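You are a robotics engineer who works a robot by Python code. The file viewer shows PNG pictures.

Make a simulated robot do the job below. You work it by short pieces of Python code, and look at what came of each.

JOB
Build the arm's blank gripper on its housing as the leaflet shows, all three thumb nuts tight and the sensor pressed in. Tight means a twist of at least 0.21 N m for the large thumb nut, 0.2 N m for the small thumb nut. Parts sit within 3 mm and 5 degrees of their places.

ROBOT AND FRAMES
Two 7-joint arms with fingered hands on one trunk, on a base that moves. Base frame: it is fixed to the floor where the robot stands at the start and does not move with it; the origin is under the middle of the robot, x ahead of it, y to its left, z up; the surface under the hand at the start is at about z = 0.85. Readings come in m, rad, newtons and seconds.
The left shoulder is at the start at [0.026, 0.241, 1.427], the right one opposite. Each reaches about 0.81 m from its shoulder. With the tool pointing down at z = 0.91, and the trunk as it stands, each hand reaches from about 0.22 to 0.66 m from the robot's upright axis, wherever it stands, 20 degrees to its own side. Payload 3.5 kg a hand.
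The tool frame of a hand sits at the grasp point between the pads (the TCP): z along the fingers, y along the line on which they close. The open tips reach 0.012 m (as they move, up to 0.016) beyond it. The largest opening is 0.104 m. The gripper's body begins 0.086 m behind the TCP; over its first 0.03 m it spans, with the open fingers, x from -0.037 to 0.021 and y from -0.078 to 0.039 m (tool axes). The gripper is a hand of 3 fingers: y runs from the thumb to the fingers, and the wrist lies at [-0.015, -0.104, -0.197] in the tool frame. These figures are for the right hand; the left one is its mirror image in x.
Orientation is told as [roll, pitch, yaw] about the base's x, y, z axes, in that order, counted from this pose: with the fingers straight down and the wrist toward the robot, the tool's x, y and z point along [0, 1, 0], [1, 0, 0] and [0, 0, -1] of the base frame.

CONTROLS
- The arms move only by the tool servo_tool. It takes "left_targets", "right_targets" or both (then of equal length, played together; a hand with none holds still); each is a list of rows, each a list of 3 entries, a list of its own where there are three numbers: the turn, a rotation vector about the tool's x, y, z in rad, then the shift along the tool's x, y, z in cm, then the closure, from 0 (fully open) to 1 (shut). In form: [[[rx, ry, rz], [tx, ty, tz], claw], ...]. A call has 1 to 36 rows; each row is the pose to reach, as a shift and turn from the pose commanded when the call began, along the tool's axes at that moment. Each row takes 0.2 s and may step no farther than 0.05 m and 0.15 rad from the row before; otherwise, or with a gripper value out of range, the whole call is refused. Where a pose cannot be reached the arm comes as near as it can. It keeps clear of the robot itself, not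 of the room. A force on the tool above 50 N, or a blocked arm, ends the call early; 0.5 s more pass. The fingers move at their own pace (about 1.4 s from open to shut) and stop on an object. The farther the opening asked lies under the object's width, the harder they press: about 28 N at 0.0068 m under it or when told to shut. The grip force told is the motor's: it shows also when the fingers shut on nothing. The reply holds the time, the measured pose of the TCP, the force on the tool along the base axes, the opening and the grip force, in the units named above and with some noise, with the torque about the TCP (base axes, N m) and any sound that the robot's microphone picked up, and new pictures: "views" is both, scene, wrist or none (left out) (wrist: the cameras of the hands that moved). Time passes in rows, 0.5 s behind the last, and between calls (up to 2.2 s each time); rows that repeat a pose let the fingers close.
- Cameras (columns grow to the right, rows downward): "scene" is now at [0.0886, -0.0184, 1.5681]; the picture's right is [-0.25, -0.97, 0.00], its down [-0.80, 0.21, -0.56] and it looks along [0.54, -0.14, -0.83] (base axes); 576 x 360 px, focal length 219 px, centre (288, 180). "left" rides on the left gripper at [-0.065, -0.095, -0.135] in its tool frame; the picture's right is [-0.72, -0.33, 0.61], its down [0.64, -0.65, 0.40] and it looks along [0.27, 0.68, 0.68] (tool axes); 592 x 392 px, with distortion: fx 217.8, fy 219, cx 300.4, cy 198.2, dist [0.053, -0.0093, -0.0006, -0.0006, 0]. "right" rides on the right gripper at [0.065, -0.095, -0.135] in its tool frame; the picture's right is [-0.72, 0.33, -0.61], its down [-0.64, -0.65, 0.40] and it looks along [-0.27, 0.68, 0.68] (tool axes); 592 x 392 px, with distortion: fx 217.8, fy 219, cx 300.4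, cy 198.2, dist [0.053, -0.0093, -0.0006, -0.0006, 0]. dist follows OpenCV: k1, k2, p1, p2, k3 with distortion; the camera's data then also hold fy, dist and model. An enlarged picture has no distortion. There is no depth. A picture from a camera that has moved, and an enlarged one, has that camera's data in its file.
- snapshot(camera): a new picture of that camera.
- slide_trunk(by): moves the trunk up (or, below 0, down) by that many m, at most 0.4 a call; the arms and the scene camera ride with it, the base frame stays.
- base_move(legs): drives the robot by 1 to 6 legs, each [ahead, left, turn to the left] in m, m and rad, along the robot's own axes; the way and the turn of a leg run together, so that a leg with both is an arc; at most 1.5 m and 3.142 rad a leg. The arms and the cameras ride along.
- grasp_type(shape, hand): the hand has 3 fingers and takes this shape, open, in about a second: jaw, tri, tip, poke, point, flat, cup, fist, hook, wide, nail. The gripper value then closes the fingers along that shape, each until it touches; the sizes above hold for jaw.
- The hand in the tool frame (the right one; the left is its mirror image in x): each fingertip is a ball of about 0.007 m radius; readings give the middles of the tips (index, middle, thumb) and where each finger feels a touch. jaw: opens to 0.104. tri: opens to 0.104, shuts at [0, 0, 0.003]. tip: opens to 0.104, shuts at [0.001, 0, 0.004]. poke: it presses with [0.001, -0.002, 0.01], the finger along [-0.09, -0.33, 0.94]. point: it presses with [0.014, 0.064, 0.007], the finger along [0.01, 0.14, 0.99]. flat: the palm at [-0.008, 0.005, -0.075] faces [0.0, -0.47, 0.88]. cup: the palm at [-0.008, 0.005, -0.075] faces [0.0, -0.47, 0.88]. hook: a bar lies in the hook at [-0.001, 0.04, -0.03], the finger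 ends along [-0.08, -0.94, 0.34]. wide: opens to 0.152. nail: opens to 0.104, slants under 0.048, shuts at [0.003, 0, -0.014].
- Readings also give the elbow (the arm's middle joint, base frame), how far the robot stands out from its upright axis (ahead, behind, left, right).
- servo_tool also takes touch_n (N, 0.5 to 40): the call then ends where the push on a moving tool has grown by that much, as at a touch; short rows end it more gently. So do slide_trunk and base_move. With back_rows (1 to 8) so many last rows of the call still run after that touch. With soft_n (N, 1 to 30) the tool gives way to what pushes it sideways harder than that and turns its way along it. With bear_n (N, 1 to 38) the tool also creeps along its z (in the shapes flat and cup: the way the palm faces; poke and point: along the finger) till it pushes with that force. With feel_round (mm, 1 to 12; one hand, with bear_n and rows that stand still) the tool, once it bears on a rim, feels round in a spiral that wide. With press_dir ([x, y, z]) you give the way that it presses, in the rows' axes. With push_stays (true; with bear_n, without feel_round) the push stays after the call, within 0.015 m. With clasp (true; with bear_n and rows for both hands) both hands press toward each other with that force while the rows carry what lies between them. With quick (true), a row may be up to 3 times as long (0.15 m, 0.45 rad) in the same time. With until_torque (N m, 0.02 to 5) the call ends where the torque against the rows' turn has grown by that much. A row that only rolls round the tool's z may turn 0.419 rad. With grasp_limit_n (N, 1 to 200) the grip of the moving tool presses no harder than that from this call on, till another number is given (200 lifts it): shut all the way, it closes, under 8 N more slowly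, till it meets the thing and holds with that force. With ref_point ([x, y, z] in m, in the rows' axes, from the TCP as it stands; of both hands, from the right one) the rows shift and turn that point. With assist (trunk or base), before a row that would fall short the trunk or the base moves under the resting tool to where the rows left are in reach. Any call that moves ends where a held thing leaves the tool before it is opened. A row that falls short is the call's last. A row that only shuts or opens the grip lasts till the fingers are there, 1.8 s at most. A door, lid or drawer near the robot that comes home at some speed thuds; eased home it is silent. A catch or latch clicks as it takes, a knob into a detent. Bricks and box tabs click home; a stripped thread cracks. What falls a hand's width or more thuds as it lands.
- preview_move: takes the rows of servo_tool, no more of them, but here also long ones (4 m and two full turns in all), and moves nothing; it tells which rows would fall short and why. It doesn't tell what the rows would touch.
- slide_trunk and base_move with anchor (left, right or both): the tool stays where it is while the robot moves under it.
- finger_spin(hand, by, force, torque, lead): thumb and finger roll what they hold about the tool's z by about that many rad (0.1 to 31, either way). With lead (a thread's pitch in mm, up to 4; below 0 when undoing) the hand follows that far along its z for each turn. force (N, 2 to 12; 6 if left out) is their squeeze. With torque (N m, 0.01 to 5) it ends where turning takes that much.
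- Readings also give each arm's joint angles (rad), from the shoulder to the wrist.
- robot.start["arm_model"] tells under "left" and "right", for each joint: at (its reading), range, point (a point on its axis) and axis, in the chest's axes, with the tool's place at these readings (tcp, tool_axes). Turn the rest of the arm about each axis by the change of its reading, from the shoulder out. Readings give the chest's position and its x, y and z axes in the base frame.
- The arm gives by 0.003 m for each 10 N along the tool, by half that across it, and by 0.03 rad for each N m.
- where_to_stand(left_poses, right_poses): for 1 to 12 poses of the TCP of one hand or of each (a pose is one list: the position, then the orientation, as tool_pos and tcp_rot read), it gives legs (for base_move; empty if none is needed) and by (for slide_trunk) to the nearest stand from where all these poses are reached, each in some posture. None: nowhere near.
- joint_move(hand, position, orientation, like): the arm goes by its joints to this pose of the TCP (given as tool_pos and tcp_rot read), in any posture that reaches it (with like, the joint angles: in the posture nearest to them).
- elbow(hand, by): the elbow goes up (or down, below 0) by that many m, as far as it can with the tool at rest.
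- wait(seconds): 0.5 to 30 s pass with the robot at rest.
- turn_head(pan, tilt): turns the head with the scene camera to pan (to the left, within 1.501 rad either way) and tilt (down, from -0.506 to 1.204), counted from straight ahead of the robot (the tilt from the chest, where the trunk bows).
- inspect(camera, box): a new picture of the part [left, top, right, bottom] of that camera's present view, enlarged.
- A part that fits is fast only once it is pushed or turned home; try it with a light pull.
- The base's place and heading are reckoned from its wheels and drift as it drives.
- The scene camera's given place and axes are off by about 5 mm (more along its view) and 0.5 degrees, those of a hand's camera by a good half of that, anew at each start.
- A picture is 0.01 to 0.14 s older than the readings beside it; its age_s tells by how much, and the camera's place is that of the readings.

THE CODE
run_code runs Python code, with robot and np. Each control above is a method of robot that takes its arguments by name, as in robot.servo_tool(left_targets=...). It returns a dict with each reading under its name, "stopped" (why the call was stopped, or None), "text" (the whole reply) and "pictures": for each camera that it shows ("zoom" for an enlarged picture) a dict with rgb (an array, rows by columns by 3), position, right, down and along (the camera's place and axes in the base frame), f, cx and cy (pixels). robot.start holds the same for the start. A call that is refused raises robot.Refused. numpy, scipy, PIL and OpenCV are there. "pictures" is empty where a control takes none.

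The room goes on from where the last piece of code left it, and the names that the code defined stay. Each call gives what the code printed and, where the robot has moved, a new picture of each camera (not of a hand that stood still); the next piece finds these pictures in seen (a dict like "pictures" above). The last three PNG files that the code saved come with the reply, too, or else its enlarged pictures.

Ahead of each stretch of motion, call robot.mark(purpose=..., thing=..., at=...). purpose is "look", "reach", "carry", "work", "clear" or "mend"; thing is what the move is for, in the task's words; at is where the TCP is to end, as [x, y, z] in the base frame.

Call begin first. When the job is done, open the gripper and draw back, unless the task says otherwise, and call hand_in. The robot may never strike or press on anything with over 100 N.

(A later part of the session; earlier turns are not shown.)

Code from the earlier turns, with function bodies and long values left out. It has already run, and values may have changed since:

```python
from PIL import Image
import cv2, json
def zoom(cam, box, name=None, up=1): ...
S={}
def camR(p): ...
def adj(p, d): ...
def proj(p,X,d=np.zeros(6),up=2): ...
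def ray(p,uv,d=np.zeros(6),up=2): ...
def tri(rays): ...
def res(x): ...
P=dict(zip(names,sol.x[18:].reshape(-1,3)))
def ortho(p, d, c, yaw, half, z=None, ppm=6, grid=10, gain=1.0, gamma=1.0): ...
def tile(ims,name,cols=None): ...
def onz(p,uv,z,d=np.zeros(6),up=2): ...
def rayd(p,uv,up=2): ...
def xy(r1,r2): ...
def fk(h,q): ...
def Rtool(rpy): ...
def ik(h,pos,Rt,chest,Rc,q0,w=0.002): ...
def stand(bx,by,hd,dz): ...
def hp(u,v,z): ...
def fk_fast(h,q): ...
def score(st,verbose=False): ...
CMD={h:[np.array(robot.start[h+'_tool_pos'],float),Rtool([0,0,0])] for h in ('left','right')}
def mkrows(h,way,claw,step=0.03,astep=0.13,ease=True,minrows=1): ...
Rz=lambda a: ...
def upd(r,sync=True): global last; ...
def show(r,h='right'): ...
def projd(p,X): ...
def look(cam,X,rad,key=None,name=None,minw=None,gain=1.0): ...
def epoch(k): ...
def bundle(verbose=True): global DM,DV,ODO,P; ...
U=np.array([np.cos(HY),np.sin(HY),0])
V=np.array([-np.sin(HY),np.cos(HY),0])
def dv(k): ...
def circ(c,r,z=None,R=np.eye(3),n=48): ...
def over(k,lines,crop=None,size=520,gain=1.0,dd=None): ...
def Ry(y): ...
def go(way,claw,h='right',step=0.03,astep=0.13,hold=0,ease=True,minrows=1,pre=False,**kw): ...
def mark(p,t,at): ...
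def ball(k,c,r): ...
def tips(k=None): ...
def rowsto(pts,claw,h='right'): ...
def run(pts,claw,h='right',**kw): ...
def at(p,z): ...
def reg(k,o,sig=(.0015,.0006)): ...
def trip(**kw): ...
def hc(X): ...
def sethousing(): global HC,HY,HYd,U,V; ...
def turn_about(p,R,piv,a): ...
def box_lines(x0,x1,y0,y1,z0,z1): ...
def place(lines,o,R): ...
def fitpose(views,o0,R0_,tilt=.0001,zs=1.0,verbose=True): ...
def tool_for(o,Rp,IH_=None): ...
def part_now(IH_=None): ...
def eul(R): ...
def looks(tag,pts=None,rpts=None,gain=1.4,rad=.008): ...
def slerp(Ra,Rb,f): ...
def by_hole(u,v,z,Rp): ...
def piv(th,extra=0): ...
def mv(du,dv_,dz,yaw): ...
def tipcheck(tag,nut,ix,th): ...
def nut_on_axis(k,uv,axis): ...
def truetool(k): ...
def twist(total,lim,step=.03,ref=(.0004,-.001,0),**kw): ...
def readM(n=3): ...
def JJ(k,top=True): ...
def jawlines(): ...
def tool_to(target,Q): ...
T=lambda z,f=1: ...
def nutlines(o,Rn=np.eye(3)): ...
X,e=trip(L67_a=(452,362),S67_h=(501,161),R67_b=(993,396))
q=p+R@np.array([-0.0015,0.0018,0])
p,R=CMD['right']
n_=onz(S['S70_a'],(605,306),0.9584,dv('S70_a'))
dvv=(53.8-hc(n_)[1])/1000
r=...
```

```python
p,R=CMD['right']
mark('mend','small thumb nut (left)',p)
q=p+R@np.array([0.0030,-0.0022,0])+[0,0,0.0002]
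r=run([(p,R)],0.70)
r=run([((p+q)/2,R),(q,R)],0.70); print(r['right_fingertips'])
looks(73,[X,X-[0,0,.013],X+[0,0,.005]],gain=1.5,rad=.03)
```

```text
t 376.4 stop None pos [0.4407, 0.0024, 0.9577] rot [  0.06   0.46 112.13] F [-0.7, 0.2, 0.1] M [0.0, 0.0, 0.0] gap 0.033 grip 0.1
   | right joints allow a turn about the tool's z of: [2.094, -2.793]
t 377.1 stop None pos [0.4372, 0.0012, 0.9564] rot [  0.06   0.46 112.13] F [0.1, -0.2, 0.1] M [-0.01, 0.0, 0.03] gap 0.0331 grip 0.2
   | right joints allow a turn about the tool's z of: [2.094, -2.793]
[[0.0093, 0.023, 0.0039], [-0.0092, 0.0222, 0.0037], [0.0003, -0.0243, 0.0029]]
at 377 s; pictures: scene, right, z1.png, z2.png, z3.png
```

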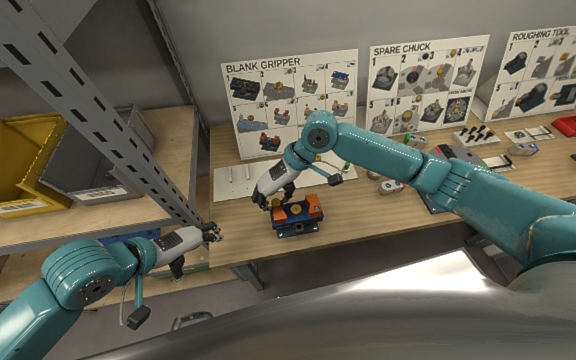

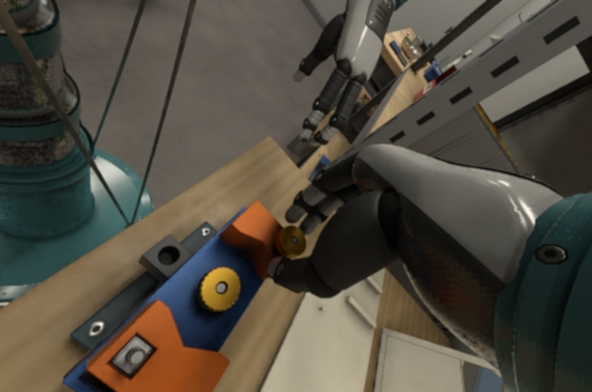

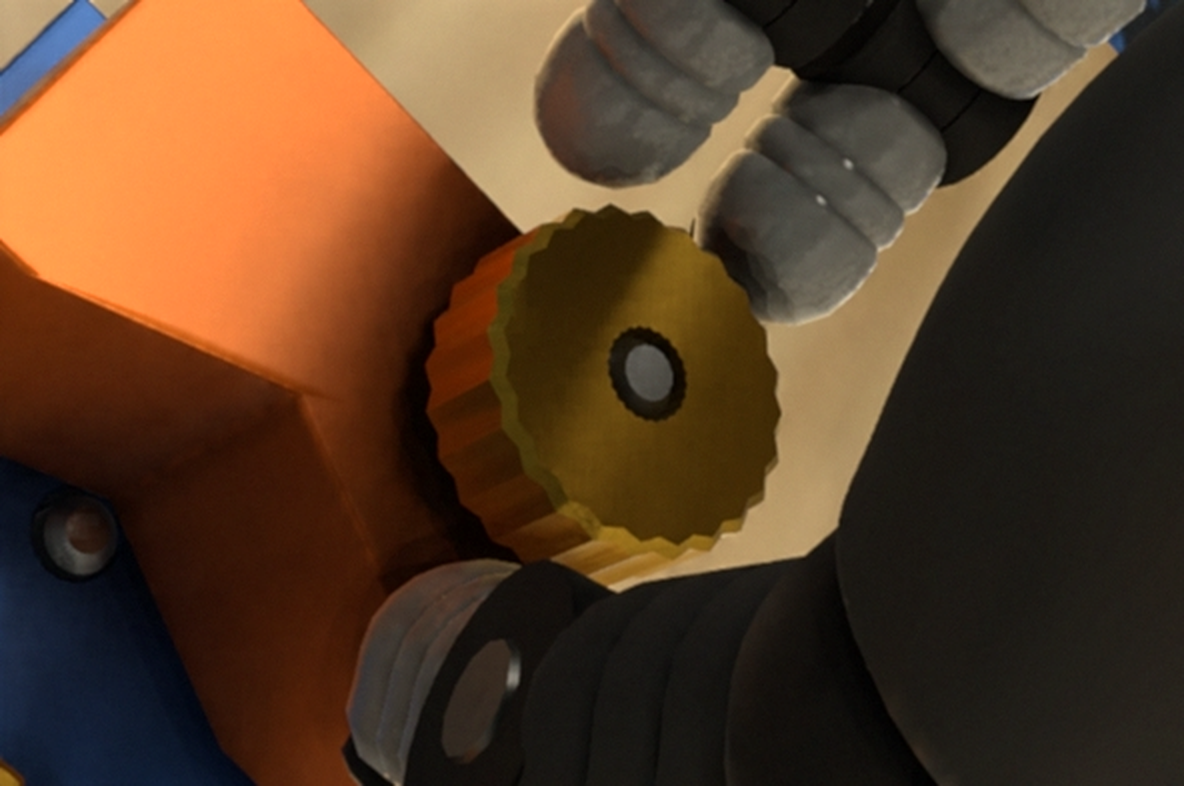

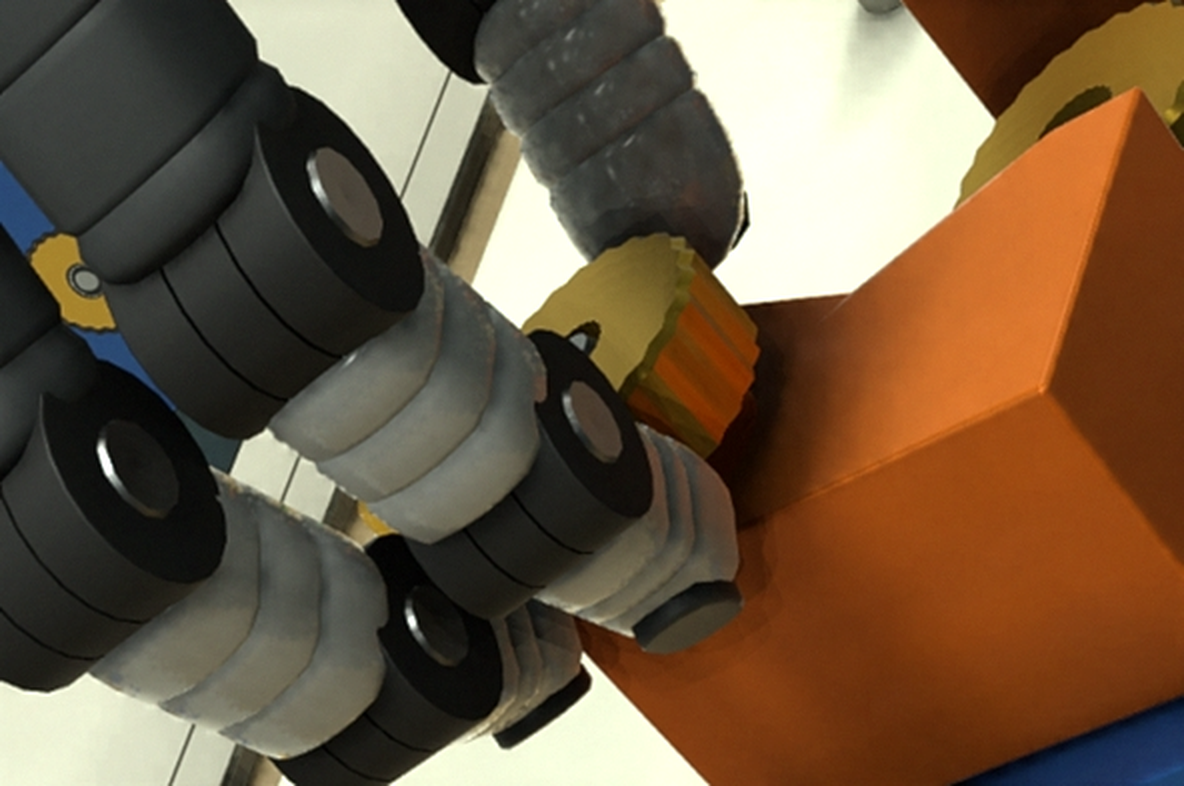

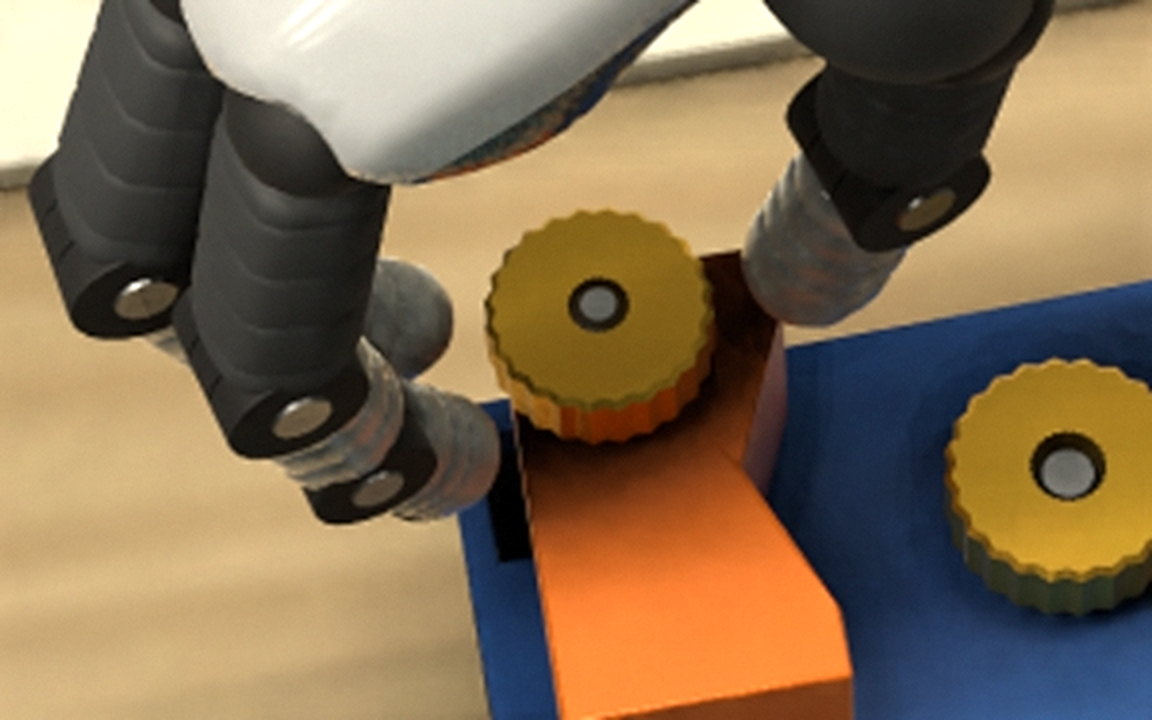

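```python
DV['S73']=dv('S67_h')
p,R=CMD['right']
n_=onz(S['S73_a'],(599,303),0.9584,dv('S73_a')); print(hc(n_))
for uv in [(396,318),(441,455),(806,262)]: print(np.round(R.T@(onz(S['S73_a'],uv,0.955,dv('S73_a'))-n_)*1000,1))
for z in (0.9555,0.9565,0.9575): print(np.round(R.T@(onz(S['R73_a'],(648,373),z,DM[2])-p)*1000,2))
Y,e=trip(S73_a=(806,262),L73_a=(655,190)); print('thumb',np.round(R.T@(Y-n_)*1000,1),e)
print(np.round(R.T@(onz(S['R73_a'],(612,112),p[2]-.004,DM[2])-p)*1000,2),np.round(R.T@(onz(S['R73_a'],(786,240),p[2]-.004,DM[2])-p)*1000,2))
```

```text
[ 15.71  50.77 958.4 ]
[-7.6 21.5  3.2]
[10.2 21.7  3.2]
[  1.1 -23.8   3.6]
[-1.34  2.47  0.88]
[-0.85  1.76 -0.11]
[-0.37  1.04 -1.11]
thumb [  1.8 -23.9   3.2] [3.9, 5.2]
[ 8.93 21.39  3.84] [-9.23 22.9   3.81]
at 377 s; pictures: none, as the robot has not moved
```

```python
p,R=CMD['right']
q=p+R@np.array([-0.0004,0.0009,0])
r=run([(q,R)]*8,1.0,grasp_limit_n=24); print(r['right_fingertips'],r.get('right_mean force'))
looks(74,[X,X-[0,0,.013],X+[0,0,.005]],gain=1.5,rad=.03)
```

```text
t 379.6 stop None pos [0.4392, 0.0016, 0.9573] rot [  0.06   0.46 112.13] F [0.8, 0.2, 0.4] M [0.0, 0.05, 0.02] gap 0.0164 grip 16.8
   | right_touch: [[0.0067, 0.011, 0.0036], [-0.0066, 0.0096, 0.003], [-0.0001, -0.0109, 0.0014]]
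   | right joints allow a turn about the tool's z of: [2.094, -2.793]
[[0.0088, 0.0148, 0.0039], [-0.0091, 0.0125, 0.0033], [0.0002, -0.0166, 0.0037]] [-0.03, -0.39, -0.13]
at 380 s; pictures: scene, right, z1.png, z2.png, z3.png
```

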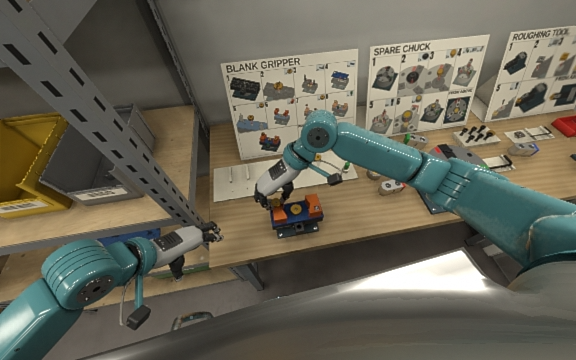

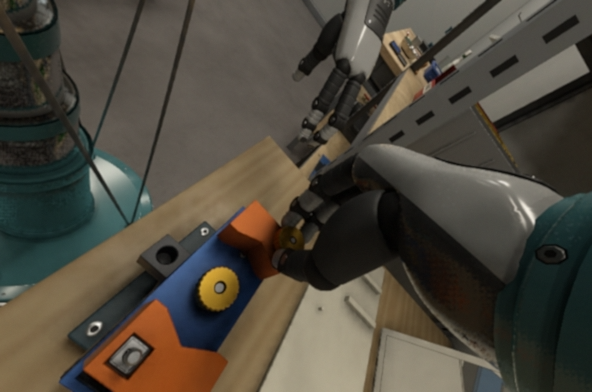

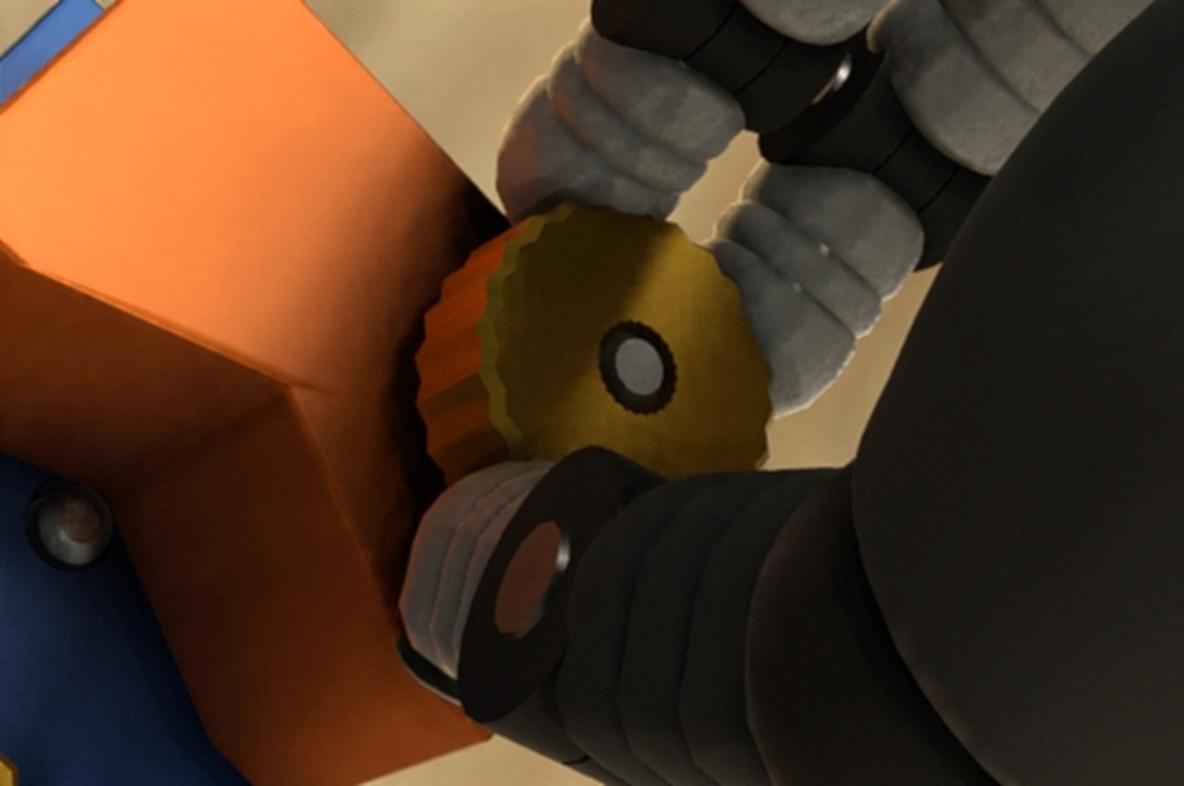

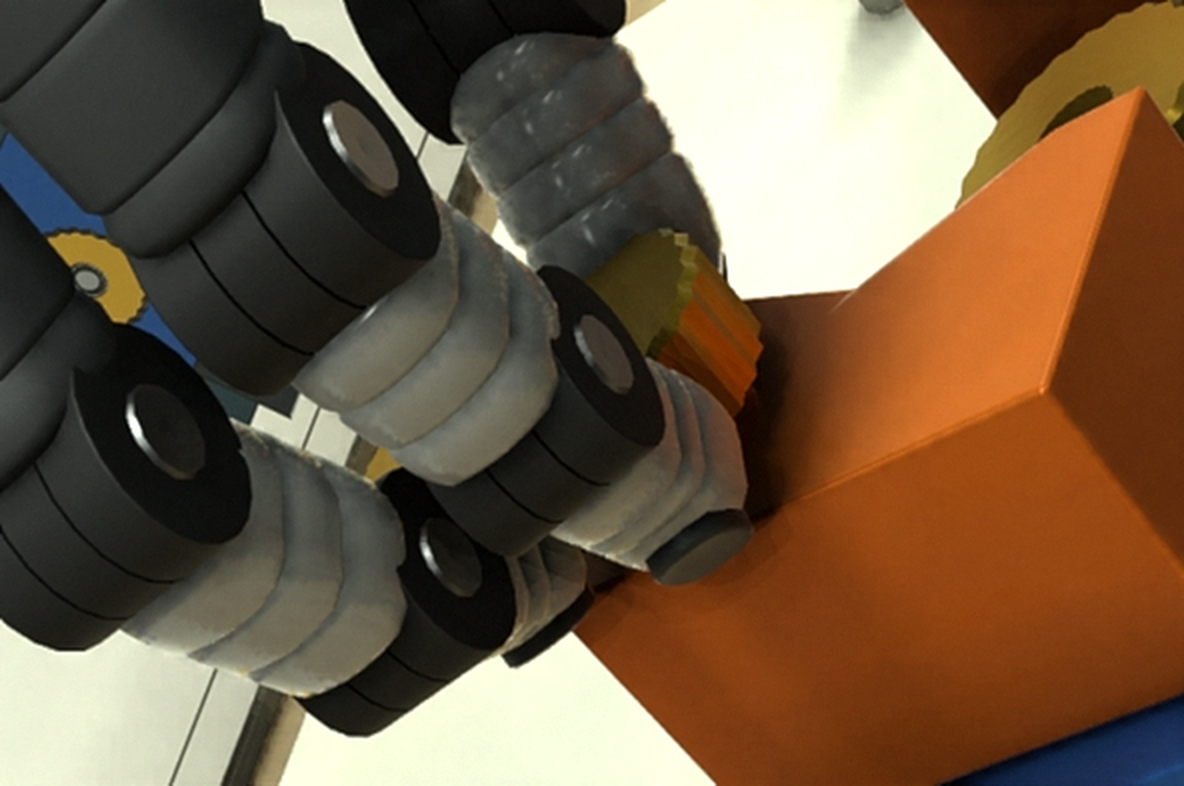

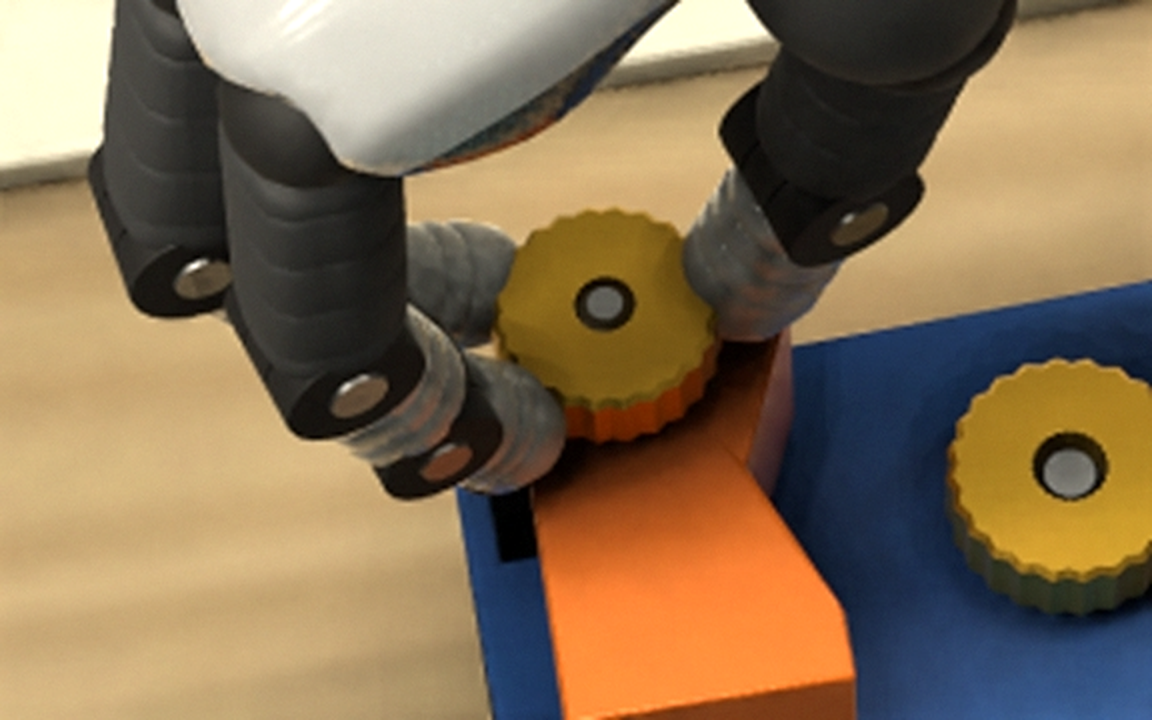

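```python
mark('work','small thumb nut (left)',CMD['right'][0])
r=twist(0.48,0.22,ref=(0.0005,-0.0008,0))
looks(75,[X,X-[0,0,.013],X+[0,0,.005]],gain=1.5,rad=.03)
```

```text
t 384.6 stop None pos [0.4391, 0.0016, 0.957] rot [-0.29 -0.06 84.86] F [3.3, 0.7, -0.5] M [0.03, 0.01, 0.22] gap 0.0154 grip 25.0
   | right_touch: [[0.007, 0.0103, 0.0031], [-0.0065, 0.0098, 0.003], [0.0002, -0.0115, 0.002]]
   | right joints allow a turn about the tool's z of: [1.745, -3.316]
[[0.0088, 0.0148, 0.0039], [-0.0091, 0.0125, 0.0033], [-0.0009, -0.0156, 0.0025]]
at 385 s; pictures: scene, right, z1.png, z2.png, z3.png
```

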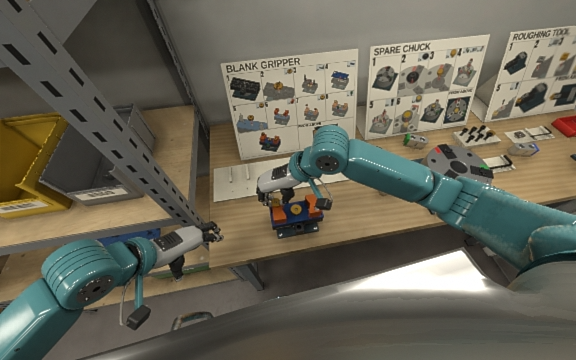

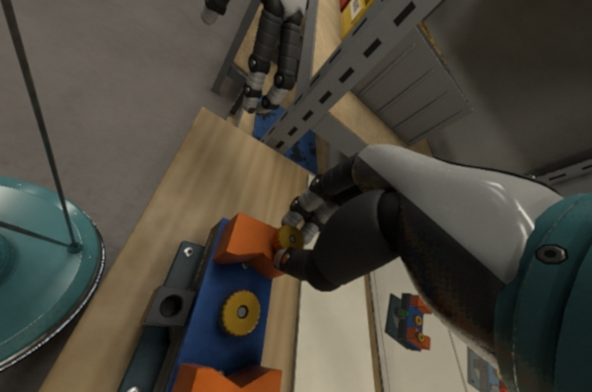

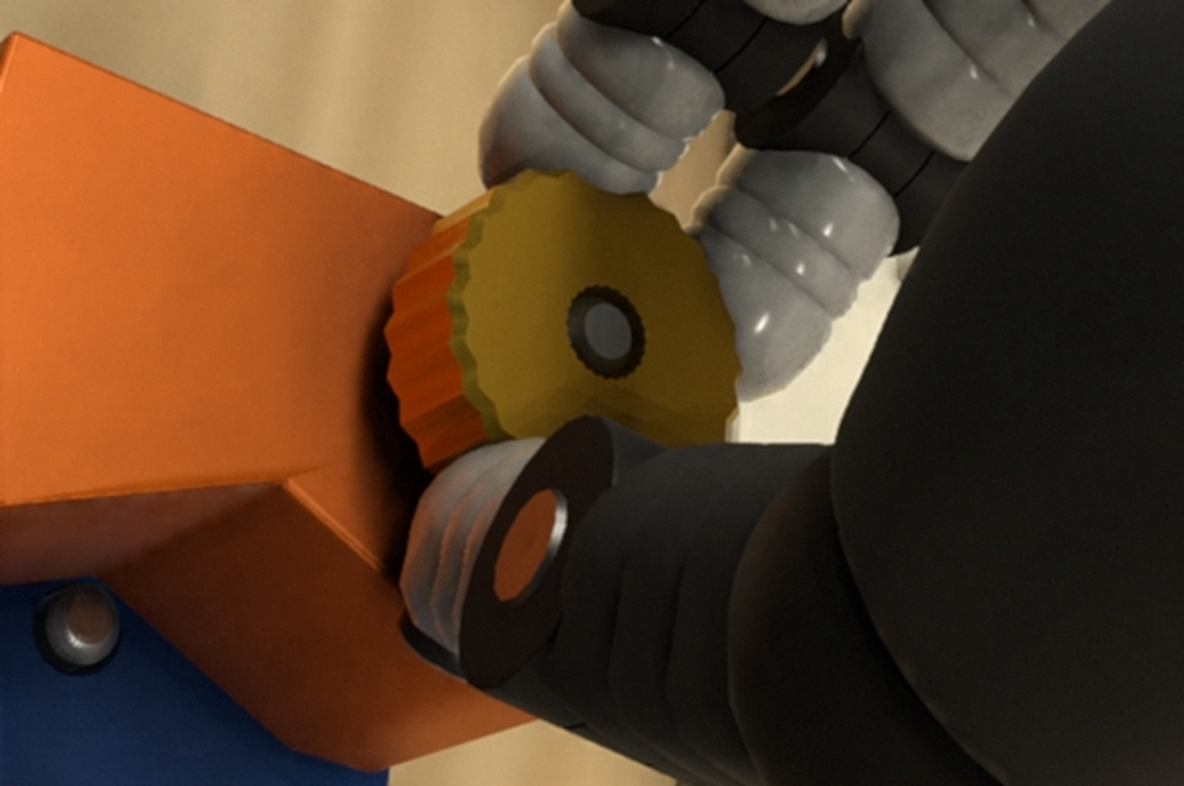

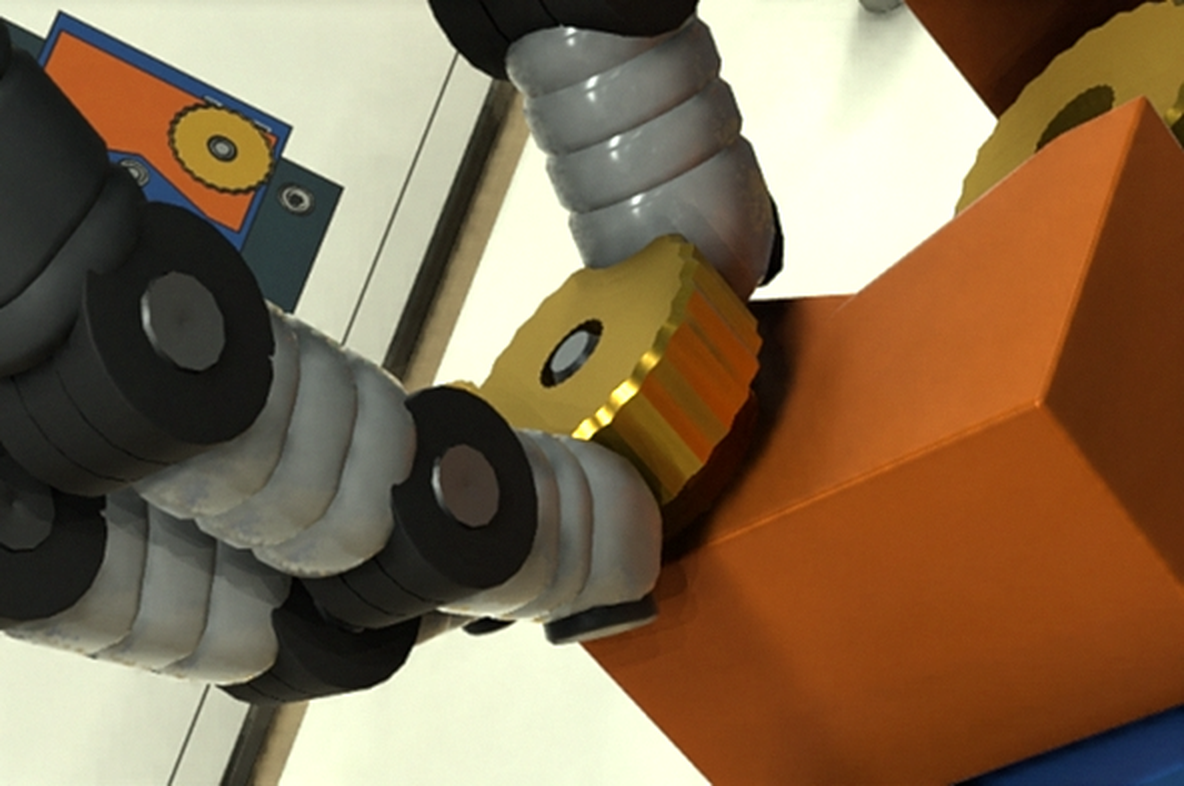

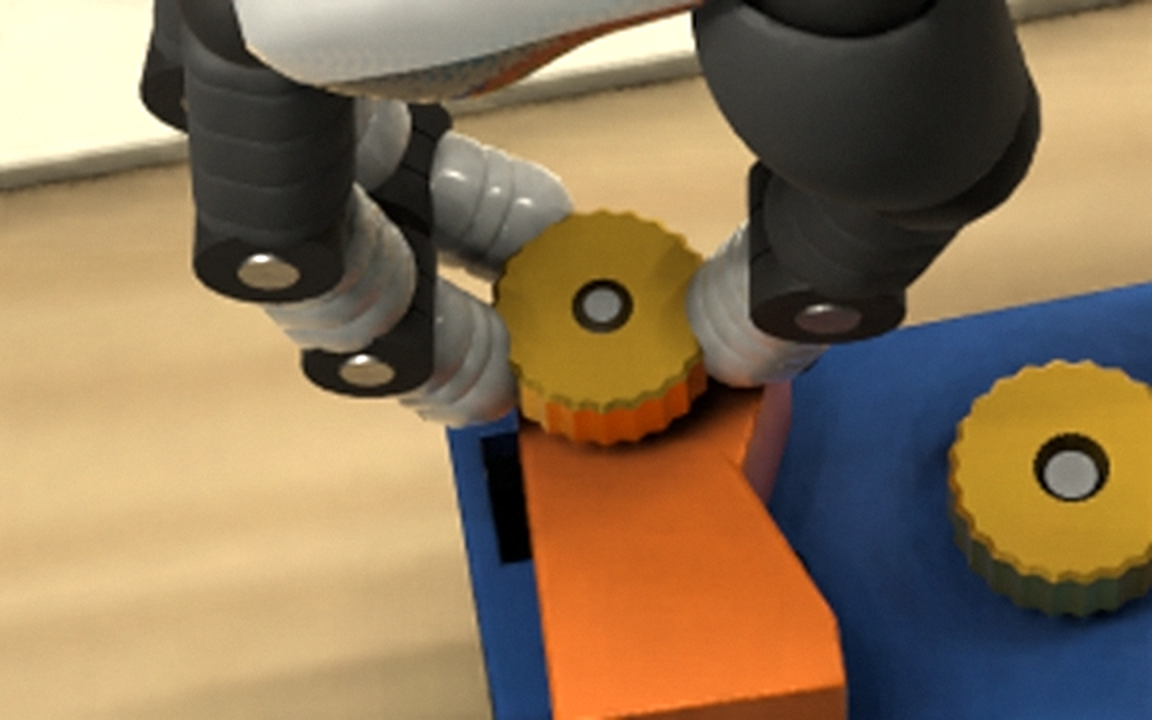

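```python
r=twist(0.21,0.10,ref=(0.0005,-0.0008,0)); readM(2)
look('scene',[X,X-[0,0,.013],X+[0,0,.005]],.03,'S76_a','z1.png',gain=1.5)
look('scene',[P['PL'],P['PR'],P['sock'],P['FR'],P['NL'],P['PL']+U*.015,P['PR']+U*.045-V*.012],.010,'S76_h','z2.png',gain=1.4)
```

```text
t 386.6 stop None pos [0.4417, 0.0009, 0.9569] rot [-0.34  0.06 72.36] F [3.0, -3.2, 0.9] M [0.03, 0.04, 0.23] gap 0.0137 grip 23.6
   | right_touch: [[0.0077, 0.0126, 0.0048], [-0.0052, 0.0083, 0.0034], [0.0025, -0.0113, 0.0018]]
   | right joints allow a turn about the tool's z of: [1.571, -3.491]
[[0.0088, 0.0148, 0.0039], [-0.0103, 0.0105, 0.0025], [0.0001, -0.0161, 0.0011]]
Mz [0.23, 0.2, 0.15] 0.19333333333333336 [6.47, -2.78, 0.28] [[0.0087, 0.0126, 0.0043], [-0.0055, 0.0075, 0.0017], [0.0029, -0.01, 0.0024]]
at 388 s; pictures: scene, right, z1.png, z2.png
```

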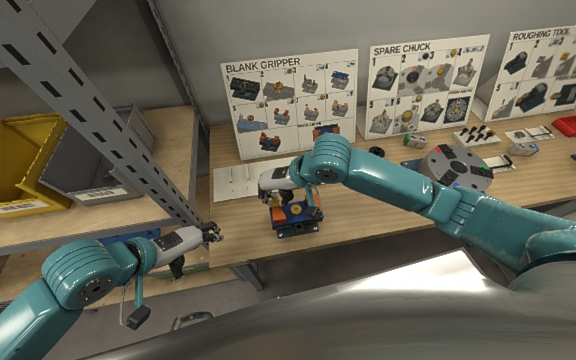

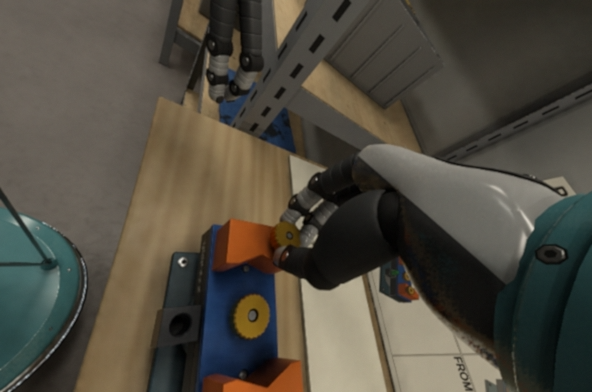

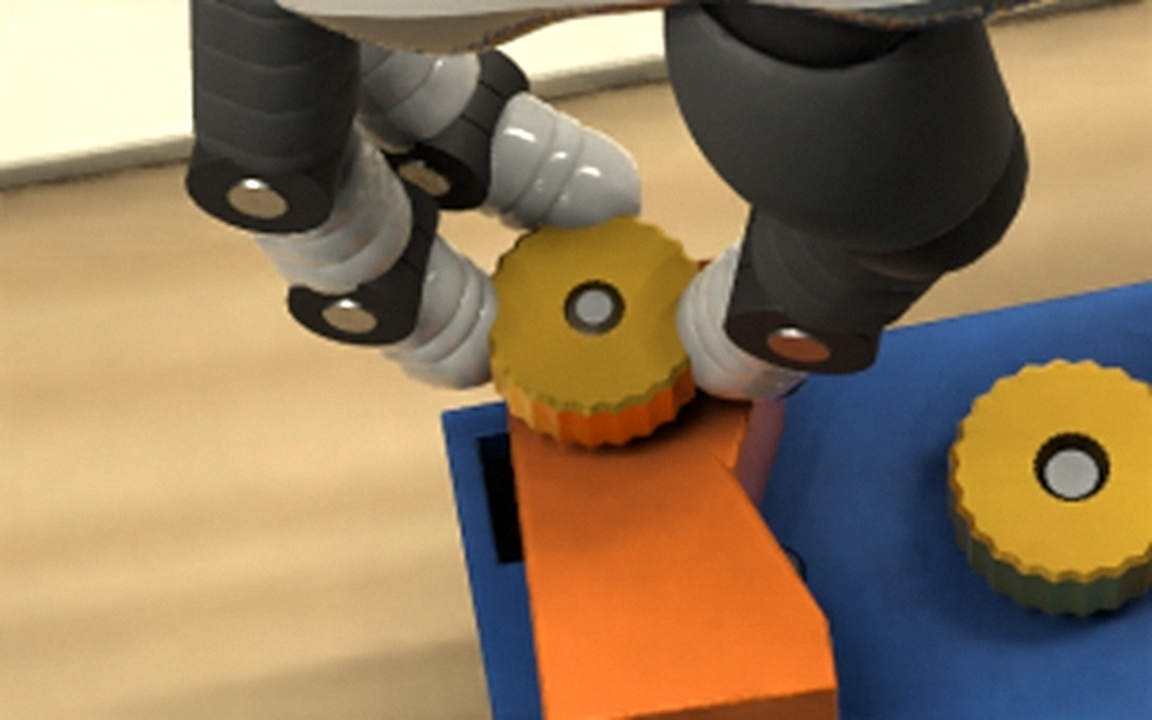

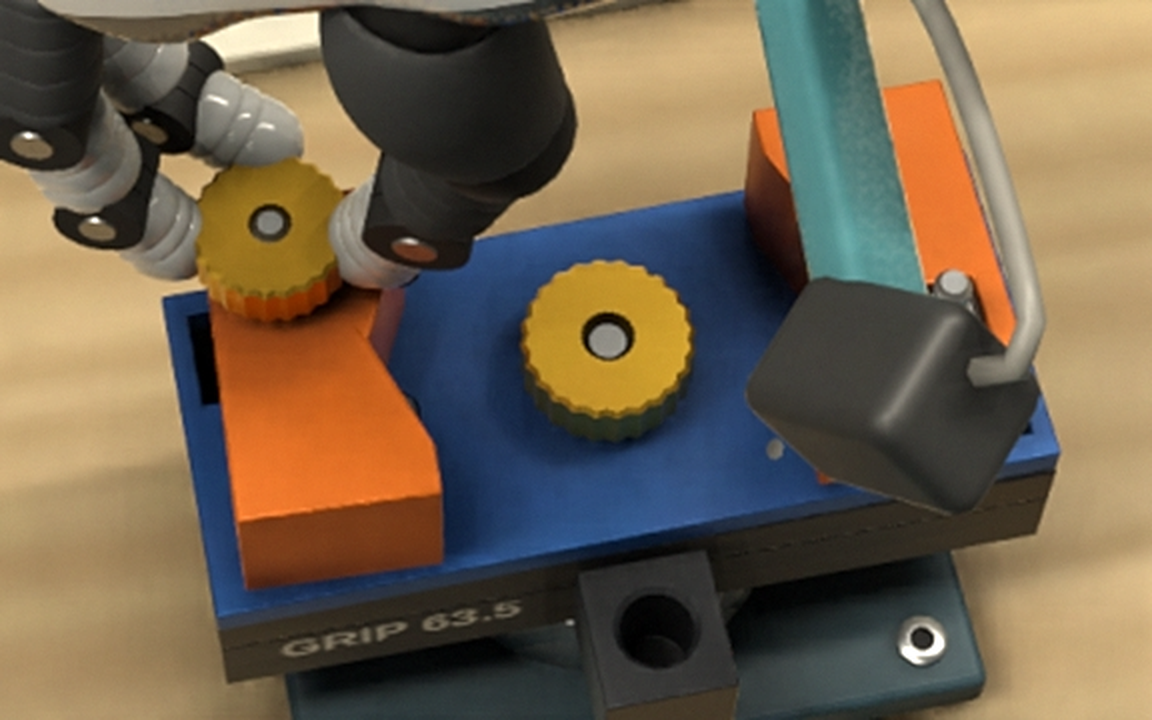

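```python
from scipy.ndimage import map_coordinates
def phase(k,uv,z=0.9584,rr=(11.2,12.9),zoff=-0.8,arc=None,N=None,show_=False):
    c=onz(S[k],uv,z,dv(k)); a=np.radians(np.arange(0,360,0.5)); rs=np.arange(9.0,14.5,0.05)
    Xs=c[None,None]+np.stack([rs[:,None]*np.cos(a),rs[:,None]*np.sin(a),zoff+0*rs[:,None]*a],-1)/1000
    q=proj(S[k],Xs.reshape(-1,3),dv(k),1).reshape(len(rs),len(a),2)-.5
    im=cv2.remap(S[k]['rgb'],q[...,0].astype('f'),q[...,1].astype('f'),cv2.INTER_CUBIC)
    return im
for t in (74,75,76): DV['S%d'%t]=dv('S67_h')
L=[('S64_a',(611,304)),('S68_a',(608,292)),('S73_a',(599,303)),('S74_a',(605,303)),('S75_a',(602,305)),('S76_a',(594,307))]
ims=[]
for k,uv in L:
    im=np.ascontiguousarray(np.clip(phase(k,uv)*1.7,0,255).astype('uint8')); im=cv2.resize(im,(1440,110)); cv2.putText(im,k,(4,14),0,.5,(255,0,0),1)
    for g in range(0,360,15): cv2.line(im,(g*4,0),(g*4,25),(0,255,255),1)
    ims.append(im)
Image.fromarray(np.vstack(ims)).save('z1.png')
```

```text
at 388 s; pictures: z1.png
```

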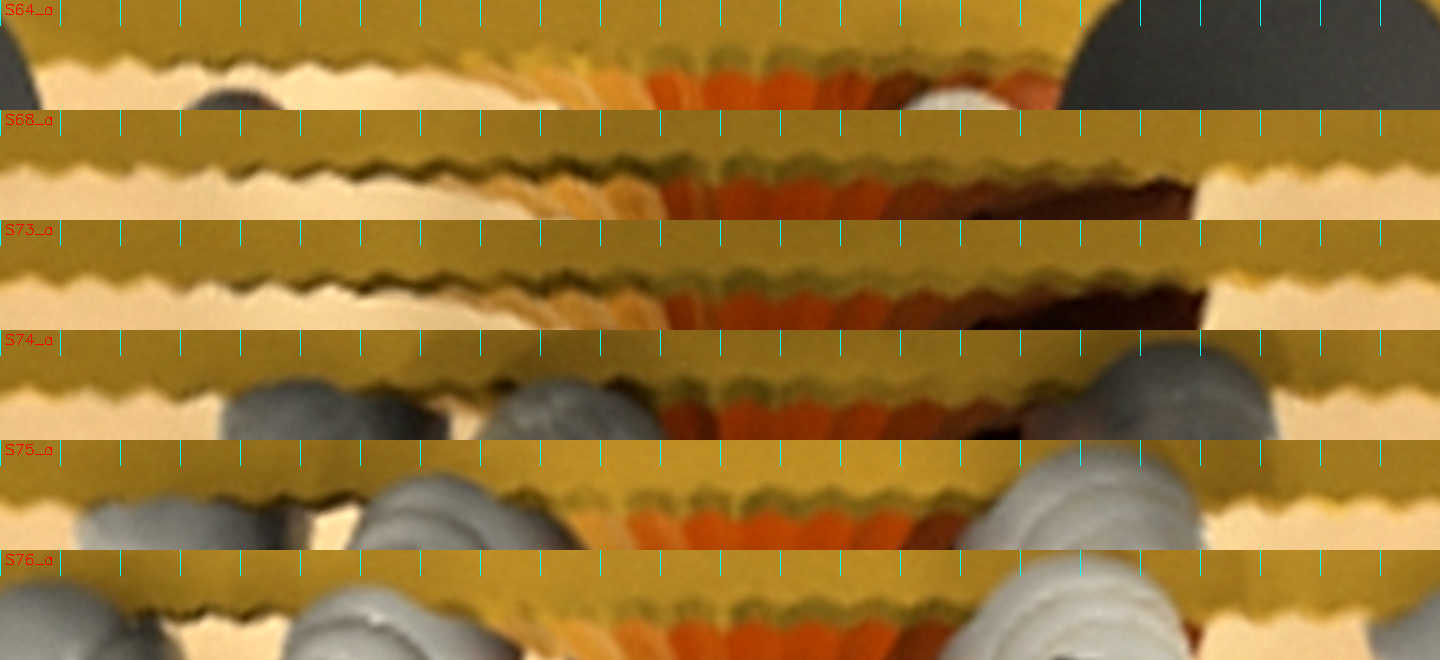

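```python
p,R=CMD['right']
mark('work','small thumb nut (left)',p)
r=run([(p,R)],0.70)
p,R=CMD['right']
look('right',[X,X-[0,0,.013],X+[0,0,.005]],.03,'R77_a','z1.png',gain=1.5); look('scene',[X,X-[0,0,.013],X+[0,0,.005]],.03,'S77_a','z2.png',gain=1.5)
print(r['right_fingertips'])
```

```text
t 389.5 stop None pos [0.4399, 0.0005, 0.9564] rot [-0.29 -0.11 72.25] F [0.5, -0.2, 0.4] M [0.01, -0.02, -0.02] gap 0.0331 grip 0.0
   | right joints allow a turn about the tool's z of: [1.571, -3.491]
[[0.0089, 0.023, 0.005], [-0.0084, 0.0242, 0.0039], [0.0002, -0.0237, 0.0035]]
at 390 s; pictures: scene, right, z1.png, z2.png
```

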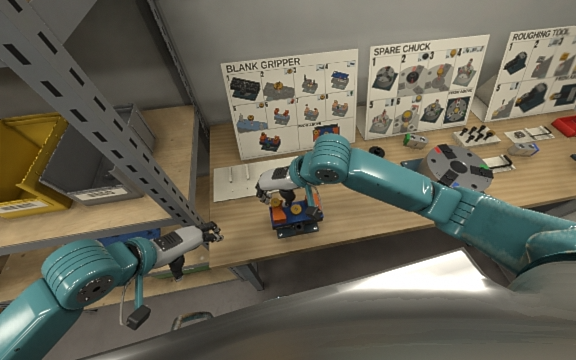

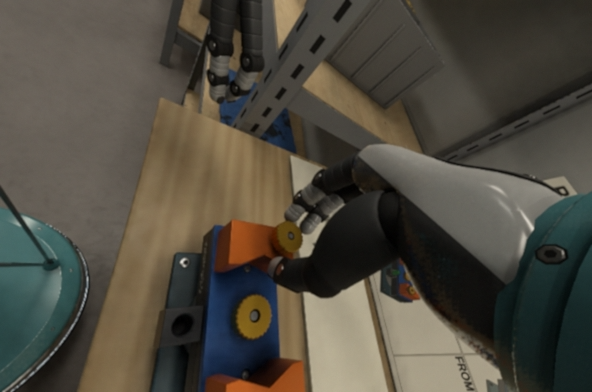

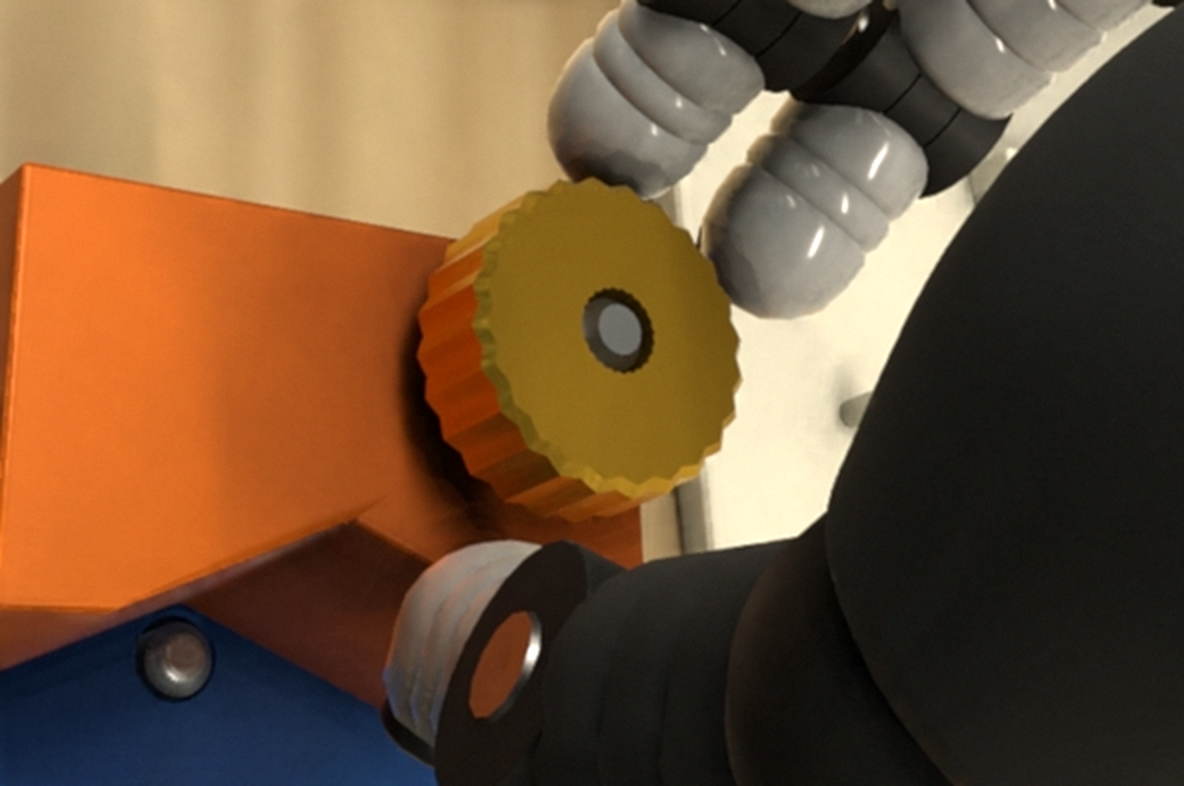

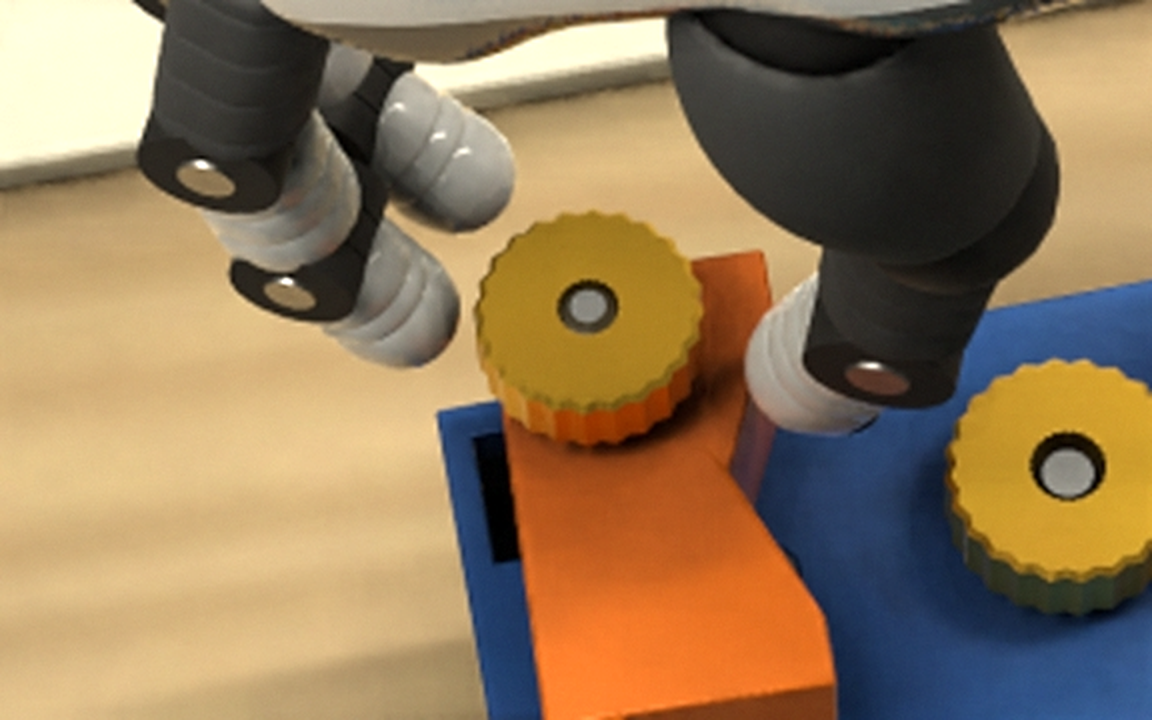

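```python
DV['S77']=dv('S67_h')
def nut_tool(k,uv,zt):
    p,R=S[k]['tool']['right']; c,v=ray(S[k],uv,DM[2],2); c=R.T@(c-p); v=R.T@v; return (c+v*(zt/1000-c[2])/v[2])*1000
n_=onz(S['S77_a'],(588,306),0.9584,dv('S77_a')); print(hc(n_))
for uv in [(458,175),(402,308),(808,370)]: print(np.round(R.T@(onz(S['S77_a'],uv,0.9545,dv('S77_a'))-n_)*1000,1))
for zt in (-1.5,-0.5,0.5): print(nut_tool('R77_a',(620,329),zt).round(1),nut_tool('R73_a',(648,373),zt).round(1),nut_tool('R74_a',(639,366),zt).round(1),nut_tool('R75_a',(607,331),zt).round(1))
```

```text
[ 15.56  52.03 958.4 ]
[-12.2  21.1   4. ]
[ 5.6 20.3  3.9]
[ -2.8 -24.9   3.9]
[ 4.   0.1 -1.5] [-0.2  0.8 -1.5] [ 3.2  0.4 -1.5] [ 3.5 -1.8 -1.5]
[ 3.5  0.8 -0.5] [-0.7  1.5 -0.5] [ 2.7  1.2 -0.5] [ 3.  -1.1 -0.5]
[3.1 1.5 0.5] [-1.2  2.2  0.5] [2.2 1.9 0.5] [ 2.5 -0.4  0.5]
at 390 s; pictures: none, as the robot has not moved
```

```python
z=S['R77_a']; print(np.array([z['right'],z['down'],z['along']])@R, R.T@(z['position']-p))
p,R=CMD['right']
q=p+R@np.array([0.0042,0.0022,0])
r=run([((p+q)/2,R),(q,R)],0.70); print(r['right_fingertips'])
look('right',[X,X-[0,0,.013],X+[0,0,.005]],.03,'R78_a','z1.png',gain=1.5); look('scene',[X,X-[0,0,.013],X+[0,0,.005]],.03,'S78_a','z2.png',gain=1.5)
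```

```text
[[-0.72    0.3268 -0.6122]
 [-0.6401 -0.6534  0.4042]
 [-0.2679  0.6829  0.6796]] [ 0.0642 -0.095  -0.1345]
t 390.2 stop None pos [0.4352, 0.0043, 0.9566] rot [-0.34 -0.11 72.25] F [-0.7, -0.3, -0.2] M [0.0, 0.04, 0.02] gap 0.0329 grip 0.0
   | right joints allow a turn about the tool's z of: [1.396, -3.491]
[[0.0089, 0.023, 0.005], [-0.0085, 0.0237, 0.0039], [0.0001, -0.0241, 0.0019]]
at 390 s; pictures: scene, right, z1.png, z2.png
```

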